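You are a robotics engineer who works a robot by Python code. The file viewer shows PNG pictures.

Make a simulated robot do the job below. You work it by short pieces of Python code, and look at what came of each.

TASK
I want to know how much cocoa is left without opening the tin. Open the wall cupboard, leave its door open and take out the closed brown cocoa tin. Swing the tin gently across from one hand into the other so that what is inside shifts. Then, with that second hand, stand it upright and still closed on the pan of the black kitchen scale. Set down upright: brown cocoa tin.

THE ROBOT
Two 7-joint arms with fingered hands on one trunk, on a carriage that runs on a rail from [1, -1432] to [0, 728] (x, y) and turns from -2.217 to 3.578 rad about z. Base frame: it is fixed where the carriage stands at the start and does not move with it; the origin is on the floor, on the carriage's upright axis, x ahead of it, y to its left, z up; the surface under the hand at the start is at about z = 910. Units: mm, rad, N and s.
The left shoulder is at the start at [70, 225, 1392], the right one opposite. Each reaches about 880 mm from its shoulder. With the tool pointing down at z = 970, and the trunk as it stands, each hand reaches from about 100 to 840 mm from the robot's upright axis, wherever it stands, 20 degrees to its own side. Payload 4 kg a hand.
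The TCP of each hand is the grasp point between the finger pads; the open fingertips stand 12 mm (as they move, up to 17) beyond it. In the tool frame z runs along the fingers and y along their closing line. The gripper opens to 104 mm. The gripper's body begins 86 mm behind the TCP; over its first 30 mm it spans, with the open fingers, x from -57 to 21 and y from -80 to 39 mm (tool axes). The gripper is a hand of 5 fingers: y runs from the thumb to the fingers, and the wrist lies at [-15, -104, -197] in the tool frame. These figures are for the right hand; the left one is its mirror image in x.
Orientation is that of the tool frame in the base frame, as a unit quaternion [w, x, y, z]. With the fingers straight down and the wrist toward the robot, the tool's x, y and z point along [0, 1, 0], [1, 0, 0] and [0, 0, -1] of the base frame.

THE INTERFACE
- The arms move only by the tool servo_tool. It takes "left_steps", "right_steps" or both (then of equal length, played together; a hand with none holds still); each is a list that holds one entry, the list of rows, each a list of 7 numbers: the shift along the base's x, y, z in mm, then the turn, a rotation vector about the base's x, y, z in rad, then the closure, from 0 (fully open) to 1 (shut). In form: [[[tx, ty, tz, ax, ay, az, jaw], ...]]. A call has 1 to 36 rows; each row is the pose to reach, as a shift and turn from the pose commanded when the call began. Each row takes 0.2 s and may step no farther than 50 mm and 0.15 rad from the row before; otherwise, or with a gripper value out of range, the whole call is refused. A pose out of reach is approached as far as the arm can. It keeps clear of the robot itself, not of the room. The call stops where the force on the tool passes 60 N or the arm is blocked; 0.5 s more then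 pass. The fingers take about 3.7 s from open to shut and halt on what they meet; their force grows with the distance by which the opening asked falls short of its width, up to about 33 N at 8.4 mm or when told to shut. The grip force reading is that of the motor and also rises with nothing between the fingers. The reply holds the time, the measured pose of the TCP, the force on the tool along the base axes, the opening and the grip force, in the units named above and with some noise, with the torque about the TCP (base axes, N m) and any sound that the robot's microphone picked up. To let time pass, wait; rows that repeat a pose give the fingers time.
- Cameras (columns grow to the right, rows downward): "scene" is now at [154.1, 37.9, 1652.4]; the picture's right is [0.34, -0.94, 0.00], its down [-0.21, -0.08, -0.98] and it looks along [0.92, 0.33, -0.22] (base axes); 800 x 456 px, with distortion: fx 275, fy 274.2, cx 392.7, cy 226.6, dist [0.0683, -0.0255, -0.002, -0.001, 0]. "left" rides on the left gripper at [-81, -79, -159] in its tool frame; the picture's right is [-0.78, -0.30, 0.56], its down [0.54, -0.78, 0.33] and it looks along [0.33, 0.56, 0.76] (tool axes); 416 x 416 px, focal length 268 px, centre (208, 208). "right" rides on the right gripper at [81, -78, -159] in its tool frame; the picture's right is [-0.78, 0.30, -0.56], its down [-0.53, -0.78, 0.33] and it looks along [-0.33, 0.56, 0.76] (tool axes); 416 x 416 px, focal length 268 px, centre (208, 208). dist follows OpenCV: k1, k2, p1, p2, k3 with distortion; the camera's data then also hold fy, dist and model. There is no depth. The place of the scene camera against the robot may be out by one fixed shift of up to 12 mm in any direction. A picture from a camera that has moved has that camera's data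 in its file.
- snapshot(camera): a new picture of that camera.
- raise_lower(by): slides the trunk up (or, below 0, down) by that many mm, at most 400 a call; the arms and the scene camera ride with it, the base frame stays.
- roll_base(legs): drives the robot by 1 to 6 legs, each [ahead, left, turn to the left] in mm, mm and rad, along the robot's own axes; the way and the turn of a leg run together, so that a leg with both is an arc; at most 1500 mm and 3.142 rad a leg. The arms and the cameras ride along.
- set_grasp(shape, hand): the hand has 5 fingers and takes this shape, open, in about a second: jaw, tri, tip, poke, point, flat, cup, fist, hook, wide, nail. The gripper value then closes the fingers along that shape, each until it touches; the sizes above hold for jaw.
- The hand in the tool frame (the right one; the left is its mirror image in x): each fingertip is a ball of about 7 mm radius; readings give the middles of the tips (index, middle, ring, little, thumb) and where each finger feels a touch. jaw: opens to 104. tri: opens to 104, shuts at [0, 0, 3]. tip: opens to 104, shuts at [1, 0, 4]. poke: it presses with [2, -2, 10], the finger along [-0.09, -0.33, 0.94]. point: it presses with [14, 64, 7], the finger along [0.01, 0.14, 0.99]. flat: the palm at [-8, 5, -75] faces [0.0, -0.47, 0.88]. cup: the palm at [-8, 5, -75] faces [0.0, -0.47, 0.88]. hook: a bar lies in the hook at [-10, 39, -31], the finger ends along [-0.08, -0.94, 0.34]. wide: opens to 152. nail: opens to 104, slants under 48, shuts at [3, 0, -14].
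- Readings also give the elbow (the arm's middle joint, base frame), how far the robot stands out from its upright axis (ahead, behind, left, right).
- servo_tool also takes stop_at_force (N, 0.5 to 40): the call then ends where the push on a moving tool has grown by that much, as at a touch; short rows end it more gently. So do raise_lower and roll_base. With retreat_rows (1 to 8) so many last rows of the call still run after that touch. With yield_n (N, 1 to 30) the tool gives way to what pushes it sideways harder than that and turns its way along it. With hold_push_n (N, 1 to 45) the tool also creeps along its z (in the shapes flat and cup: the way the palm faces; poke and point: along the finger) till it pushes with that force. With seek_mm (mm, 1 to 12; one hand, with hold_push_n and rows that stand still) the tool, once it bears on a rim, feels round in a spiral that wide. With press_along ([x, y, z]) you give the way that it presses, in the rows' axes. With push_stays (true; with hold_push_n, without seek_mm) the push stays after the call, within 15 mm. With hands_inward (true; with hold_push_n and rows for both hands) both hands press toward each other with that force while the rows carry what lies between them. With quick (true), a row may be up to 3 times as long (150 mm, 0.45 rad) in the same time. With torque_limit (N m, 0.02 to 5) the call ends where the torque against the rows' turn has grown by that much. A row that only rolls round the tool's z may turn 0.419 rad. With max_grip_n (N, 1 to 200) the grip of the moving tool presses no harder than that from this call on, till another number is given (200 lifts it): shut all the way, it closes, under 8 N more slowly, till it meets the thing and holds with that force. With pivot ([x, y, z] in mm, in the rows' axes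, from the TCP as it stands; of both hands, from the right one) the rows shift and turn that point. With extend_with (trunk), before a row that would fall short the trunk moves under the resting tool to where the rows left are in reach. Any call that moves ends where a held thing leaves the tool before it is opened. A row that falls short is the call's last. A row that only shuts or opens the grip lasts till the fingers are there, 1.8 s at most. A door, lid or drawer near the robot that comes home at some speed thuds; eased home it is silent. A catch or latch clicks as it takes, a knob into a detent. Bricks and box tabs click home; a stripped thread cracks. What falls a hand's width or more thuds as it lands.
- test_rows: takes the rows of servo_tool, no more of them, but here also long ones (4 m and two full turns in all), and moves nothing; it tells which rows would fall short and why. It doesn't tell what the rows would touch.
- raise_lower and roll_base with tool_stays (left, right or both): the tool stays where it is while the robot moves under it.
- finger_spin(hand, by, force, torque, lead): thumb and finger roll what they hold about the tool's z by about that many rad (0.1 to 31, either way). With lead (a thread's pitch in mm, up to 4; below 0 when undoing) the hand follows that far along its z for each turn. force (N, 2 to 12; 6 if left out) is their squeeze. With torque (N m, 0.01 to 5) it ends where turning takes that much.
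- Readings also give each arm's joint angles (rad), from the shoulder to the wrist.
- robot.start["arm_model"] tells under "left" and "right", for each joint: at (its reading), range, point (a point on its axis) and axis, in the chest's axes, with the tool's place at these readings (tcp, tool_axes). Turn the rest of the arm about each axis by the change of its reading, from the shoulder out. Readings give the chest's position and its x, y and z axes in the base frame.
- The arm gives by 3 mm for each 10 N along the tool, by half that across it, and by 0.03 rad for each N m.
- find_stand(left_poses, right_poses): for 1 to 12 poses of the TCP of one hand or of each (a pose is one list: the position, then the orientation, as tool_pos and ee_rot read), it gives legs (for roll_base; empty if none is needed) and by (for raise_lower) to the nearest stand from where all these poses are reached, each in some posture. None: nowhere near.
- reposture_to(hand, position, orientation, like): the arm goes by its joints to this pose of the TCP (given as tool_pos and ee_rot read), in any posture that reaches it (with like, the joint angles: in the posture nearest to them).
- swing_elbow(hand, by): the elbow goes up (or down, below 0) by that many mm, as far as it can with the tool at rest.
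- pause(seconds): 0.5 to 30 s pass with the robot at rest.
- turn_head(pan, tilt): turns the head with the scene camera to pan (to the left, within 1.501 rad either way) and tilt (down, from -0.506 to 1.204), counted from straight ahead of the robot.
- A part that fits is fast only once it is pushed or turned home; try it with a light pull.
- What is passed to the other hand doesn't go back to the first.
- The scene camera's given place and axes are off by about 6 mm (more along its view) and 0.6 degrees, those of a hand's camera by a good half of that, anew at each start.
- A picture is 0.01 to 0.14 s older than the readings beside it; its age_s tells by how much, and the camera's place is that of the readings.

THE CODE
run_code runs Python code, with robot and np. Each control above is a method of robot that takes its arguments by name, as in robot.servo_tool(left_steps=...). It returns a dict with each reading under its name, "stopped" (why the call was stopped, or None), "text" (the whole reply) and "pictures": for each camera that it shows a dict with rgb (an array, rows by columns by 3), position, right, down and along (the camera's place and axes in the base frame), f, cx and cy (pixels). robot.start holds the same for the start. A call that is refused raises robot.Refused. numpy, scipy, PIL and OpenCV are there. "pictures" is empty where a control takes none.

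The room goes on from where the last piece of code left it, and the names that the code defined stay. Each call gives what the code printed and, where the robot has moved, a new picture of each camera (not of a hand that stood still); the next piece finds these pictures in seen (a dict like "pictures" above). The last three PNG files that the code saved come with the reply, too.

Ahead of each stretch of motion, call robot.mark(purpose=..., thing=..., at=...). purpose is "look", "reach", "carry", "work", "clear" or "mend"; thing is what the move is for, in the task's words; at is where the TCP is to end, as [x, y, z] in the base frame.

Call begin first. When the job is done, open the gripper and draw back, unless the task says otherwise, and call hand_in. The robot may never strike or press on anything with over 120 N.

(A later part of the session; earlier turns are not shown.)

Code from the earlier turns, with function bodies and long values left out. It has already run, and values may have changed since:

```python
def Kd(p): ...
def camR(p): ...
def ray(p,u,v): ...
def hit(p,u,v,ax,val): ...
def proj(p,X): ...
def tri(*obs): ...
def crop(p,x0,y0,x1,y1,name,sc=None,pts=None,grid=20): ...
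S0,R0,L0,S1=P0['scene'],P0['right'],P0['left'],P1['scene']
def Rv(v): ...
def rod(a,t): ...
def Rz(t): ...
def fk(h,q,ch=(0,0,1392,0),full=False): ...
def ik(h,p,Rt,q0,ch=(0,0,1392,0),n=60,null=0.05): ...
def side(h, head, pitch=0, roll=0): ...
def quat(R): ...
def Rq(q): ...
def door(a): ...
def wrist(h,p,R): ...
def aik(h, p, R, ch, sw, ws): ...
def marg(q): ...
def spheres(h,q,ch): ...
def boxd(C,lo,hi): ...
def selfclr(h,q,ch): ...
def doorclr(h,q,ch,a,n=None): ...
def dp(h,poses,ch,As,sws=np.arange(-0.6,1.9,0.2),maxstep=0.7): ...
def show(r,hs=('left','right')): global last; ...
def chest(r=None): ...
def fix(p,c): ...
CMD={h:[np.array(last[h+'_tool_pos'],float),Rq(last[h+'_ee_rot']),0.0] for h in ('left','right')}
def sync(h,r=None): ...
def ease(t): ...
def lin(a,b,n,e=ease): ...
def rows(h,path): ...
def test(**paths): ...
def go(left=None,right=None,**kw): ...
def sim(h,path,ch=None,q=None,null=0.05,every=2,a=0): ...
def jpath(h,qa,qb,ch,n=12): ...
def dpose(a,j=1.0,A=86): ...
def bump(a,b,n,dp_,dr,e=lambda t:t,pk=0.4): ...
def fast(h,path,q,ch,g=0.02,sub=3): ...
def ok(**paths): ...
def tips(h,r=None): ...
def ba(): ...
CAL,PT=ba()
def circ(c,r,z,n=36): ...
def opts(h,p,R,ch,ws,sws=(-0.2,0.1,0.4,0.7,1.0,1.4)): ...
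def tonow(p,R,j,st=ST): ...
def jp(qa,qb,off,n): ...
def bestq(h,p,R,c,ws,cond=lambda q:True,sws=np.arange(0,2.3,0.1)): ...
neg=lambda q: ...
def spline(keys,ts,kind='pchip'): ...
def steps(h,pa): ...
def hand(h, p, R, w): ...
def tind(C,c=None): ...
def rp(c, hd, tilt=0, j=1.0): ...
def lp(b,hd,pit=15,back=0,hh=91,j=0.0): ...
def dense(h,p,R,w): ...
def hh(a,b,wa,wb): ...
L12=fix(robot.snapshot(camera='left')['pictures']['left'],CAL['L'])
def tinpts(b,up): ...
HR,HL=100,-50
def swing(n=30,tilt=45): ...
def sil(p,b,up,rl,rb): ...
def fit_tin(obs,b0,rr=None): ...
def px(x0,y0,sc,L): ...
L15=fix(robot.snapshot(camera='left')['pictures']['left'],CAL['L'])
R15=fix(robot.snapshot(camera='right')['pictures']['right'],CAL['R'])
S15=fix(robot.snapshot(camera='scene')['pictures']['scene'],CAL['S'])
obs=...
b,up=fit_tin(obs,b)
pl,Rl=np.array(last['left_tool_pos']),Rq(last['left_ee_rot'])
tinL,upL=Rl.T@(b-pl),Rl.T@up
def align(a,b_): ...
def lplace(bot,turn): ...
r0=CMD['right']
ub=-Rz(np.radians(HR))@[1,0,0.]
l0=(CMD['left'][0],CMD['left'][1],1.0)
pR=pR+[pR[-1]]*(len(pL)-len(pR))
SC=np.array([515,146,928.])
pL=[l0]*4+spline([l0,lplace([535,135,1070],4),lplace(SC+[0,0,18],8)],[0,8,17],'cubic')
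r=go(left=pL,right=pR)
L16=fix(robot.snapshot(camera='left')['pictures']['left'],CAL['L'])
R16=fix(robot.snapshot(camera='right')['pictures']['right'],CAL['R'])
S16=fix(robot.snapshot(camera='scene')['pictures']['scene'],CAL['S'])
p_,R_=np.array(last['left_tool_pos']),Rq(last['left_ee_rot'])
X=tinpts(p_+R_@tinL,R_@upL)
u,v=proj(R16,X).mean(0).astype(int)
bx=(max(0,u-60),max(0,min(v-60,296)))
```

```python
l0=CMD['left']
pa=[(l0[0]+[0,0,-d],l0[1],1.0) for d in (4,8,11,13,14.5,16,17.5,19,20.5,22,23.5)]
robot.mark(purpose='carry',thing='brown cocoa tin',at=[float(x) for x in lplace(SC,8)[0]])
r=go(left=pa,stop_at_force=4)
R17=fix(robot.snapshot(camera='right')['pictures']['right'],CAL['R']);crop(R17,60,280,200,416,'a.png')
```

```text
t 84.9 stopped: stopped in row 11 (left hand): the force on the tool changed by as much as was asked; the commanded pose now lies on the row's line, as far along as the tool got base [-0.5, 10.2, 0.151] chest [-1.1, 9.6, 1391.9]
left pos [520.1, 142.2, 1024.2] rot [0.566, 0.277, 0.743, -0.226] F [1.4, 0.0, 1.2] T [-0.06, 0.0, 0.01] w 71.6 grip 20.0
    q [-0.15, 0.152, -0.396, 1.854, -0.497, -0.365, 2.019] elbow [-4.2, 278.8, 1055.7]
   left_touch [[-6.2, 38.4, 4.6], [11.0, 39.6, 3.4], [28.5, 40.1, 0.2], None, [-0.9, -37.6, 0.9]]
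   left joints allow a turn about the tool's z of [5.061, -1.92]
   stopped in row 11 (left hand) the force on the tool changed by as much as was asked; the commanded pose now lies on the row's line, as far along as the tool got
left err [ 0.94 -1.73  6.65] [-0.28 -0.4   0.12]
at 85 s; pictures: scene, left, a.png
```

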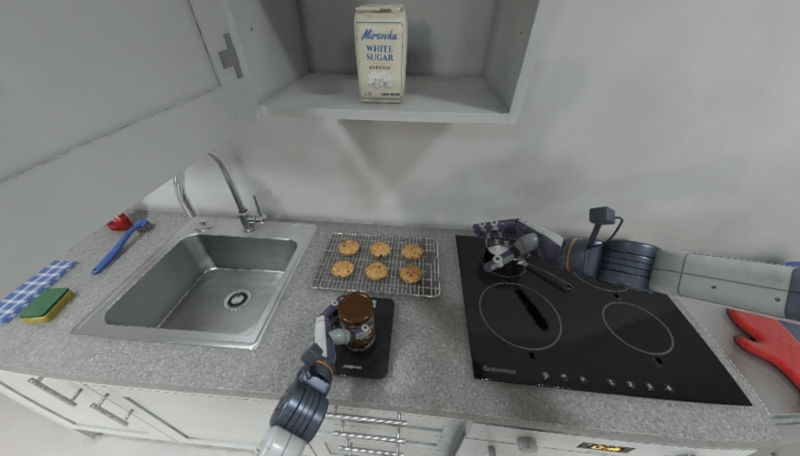

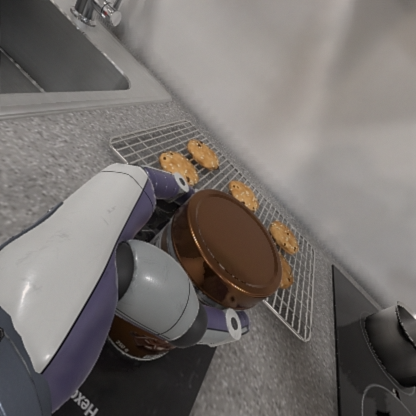

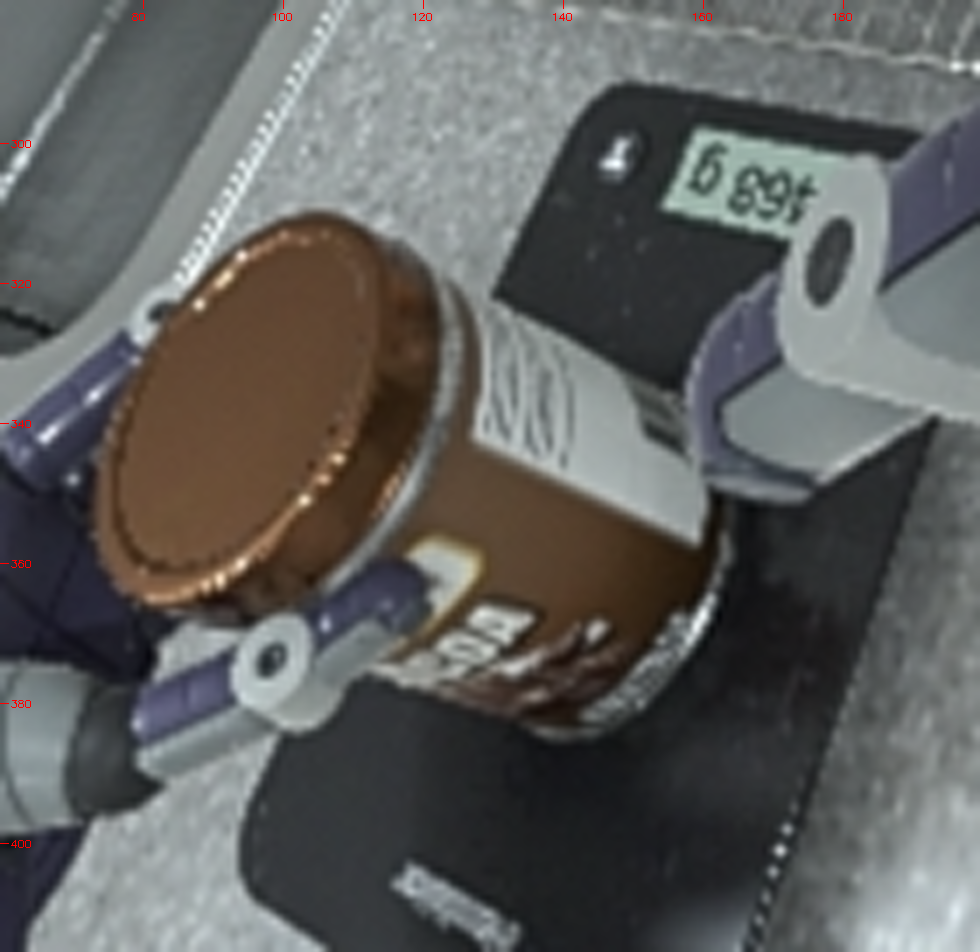

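```python
l0=(CMD['left'][0],CMD['left'][1],0.0);zb=-l0[1][:,2].copy();zb[2]=0;zb/=np.linalg.norm(zb)
pa=spline([l0,(l0[0]+zb*65+[0,0,25],l0[1],0.0),(np.array([455,265,1140.]),side('left',-30,18),0.0)],[0,6,14],'cubic')
bb=l0[0]+l0[1]@tinL
print([round((tind(C,bb)-rr).min()) for p,R,j in pa for C,rr in [dense('left',p,R,59)]])
res=ok(left=pa);print(res)
robot.mark(purpose='clear',thing='brown cocoa tin',at=[455,265,1140])
r=go(left=[l0]);print(r['left_fingertips'])
if res=='OK' and r['left_fingertips'][0][1]>55 and not any(r.get('left_touch') or []):
    r=go(left=pa)
R18=robot.snapshot(camera='right')['pictures']['right'];crop(R18,60,280,200,416,'a.png')
L18=robot.snapshot(camera='left')['pictures']['left'];crop(L18,100,250,330,416,'b.png')
```

```text
[12, 13, 14, 17, 26, 37, 44, 52, 63, 75, 86, 96, 102, 105]
OK
t 86.4 stopped: None base [-0.5, 10.3, 0.151] chest [-1.0, 9.8, 1392.0]
left pos [520.2, 142.3, 1024.2] rot [0.561, 0.278, 0.747, -0.224] F [0.0, 0.4, 0.1] T [0.0, 0.01, -0.01] w 96.6 grip 0.0
    q [-0.147, 0.159, -0.403, 1.859, -0.489, -0.384, 2.014] elbow [-0.2, 282.4, 1055.0]
   left_mean force [0.02, 0.04, 0.6]
   right_mean force [-0.15, 0.2, 0.05]
   left joints allow a turn about the tool's z of [5.061, -1.92]
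left err [0.1 0.1 0. ] [0.5  0.6  0.04]
[[-6.5, 56.8, 3.0], [11.2, 58.6, 3.9], [27.6, 58.6, 1.5], [41.0, 54.3, -18.1], [0.5, -59.9, 1.3]]
t 90.5 stopped: None base [-0.5, 10.3, 0.151] chest [-1.0, 9.9, 1391.8]
left pos [456.0, 264.2, 1139.9] rot [0.566, 0.21, 0.783, -0.152] F [0.3, -0.1, 0.9] T [0.02, -0.02, -0.02] w 96.6 grip 0.0
    q [-0.288, 0.4, -0.216, 2.361, -0.326, -0.784, 2.0] elbow [-54.2, 357.1, 1085.3]
   left joints allow a turn about the tool's z of [5.411, -1.92]
left err [ 1.  -0.8 -0.1] [ 0.12  0.24 -0.04]
at 92 s; pictures: scene, left, a.png, b.png
```

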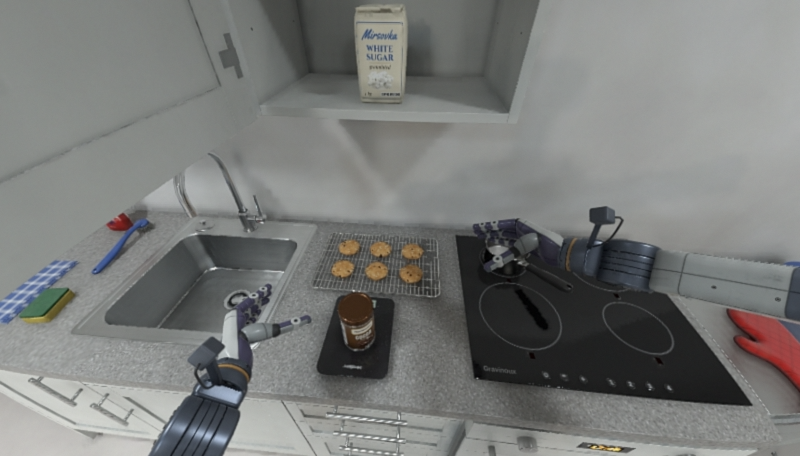

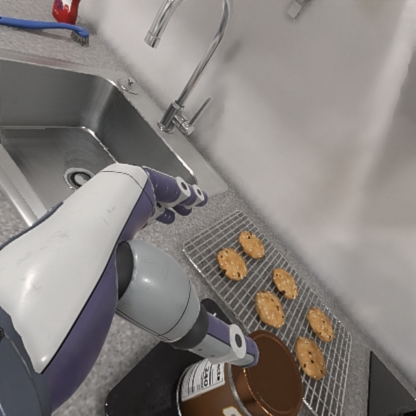

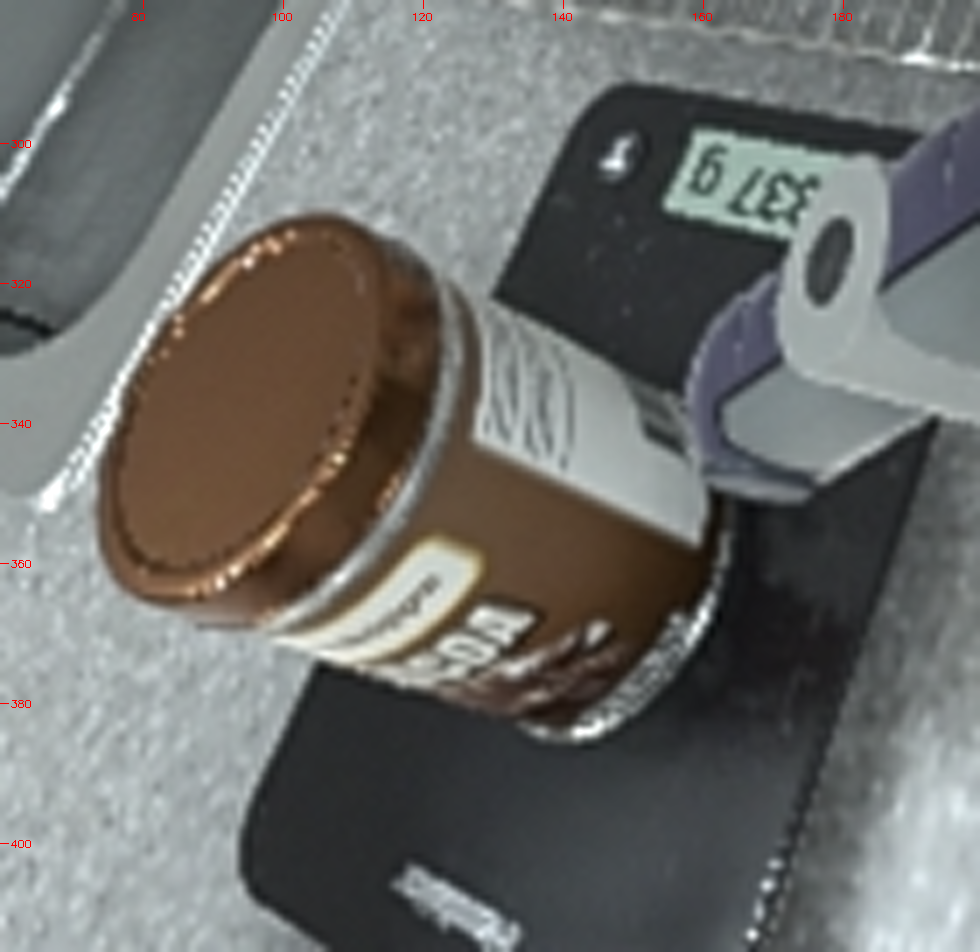

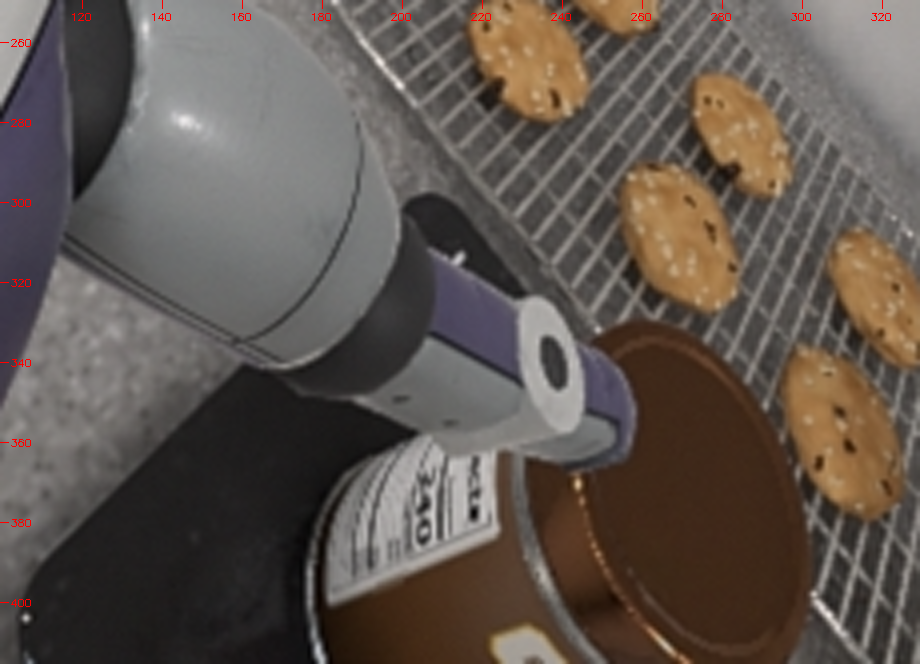

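Request:
hand_in()

```text
Handed in.
```

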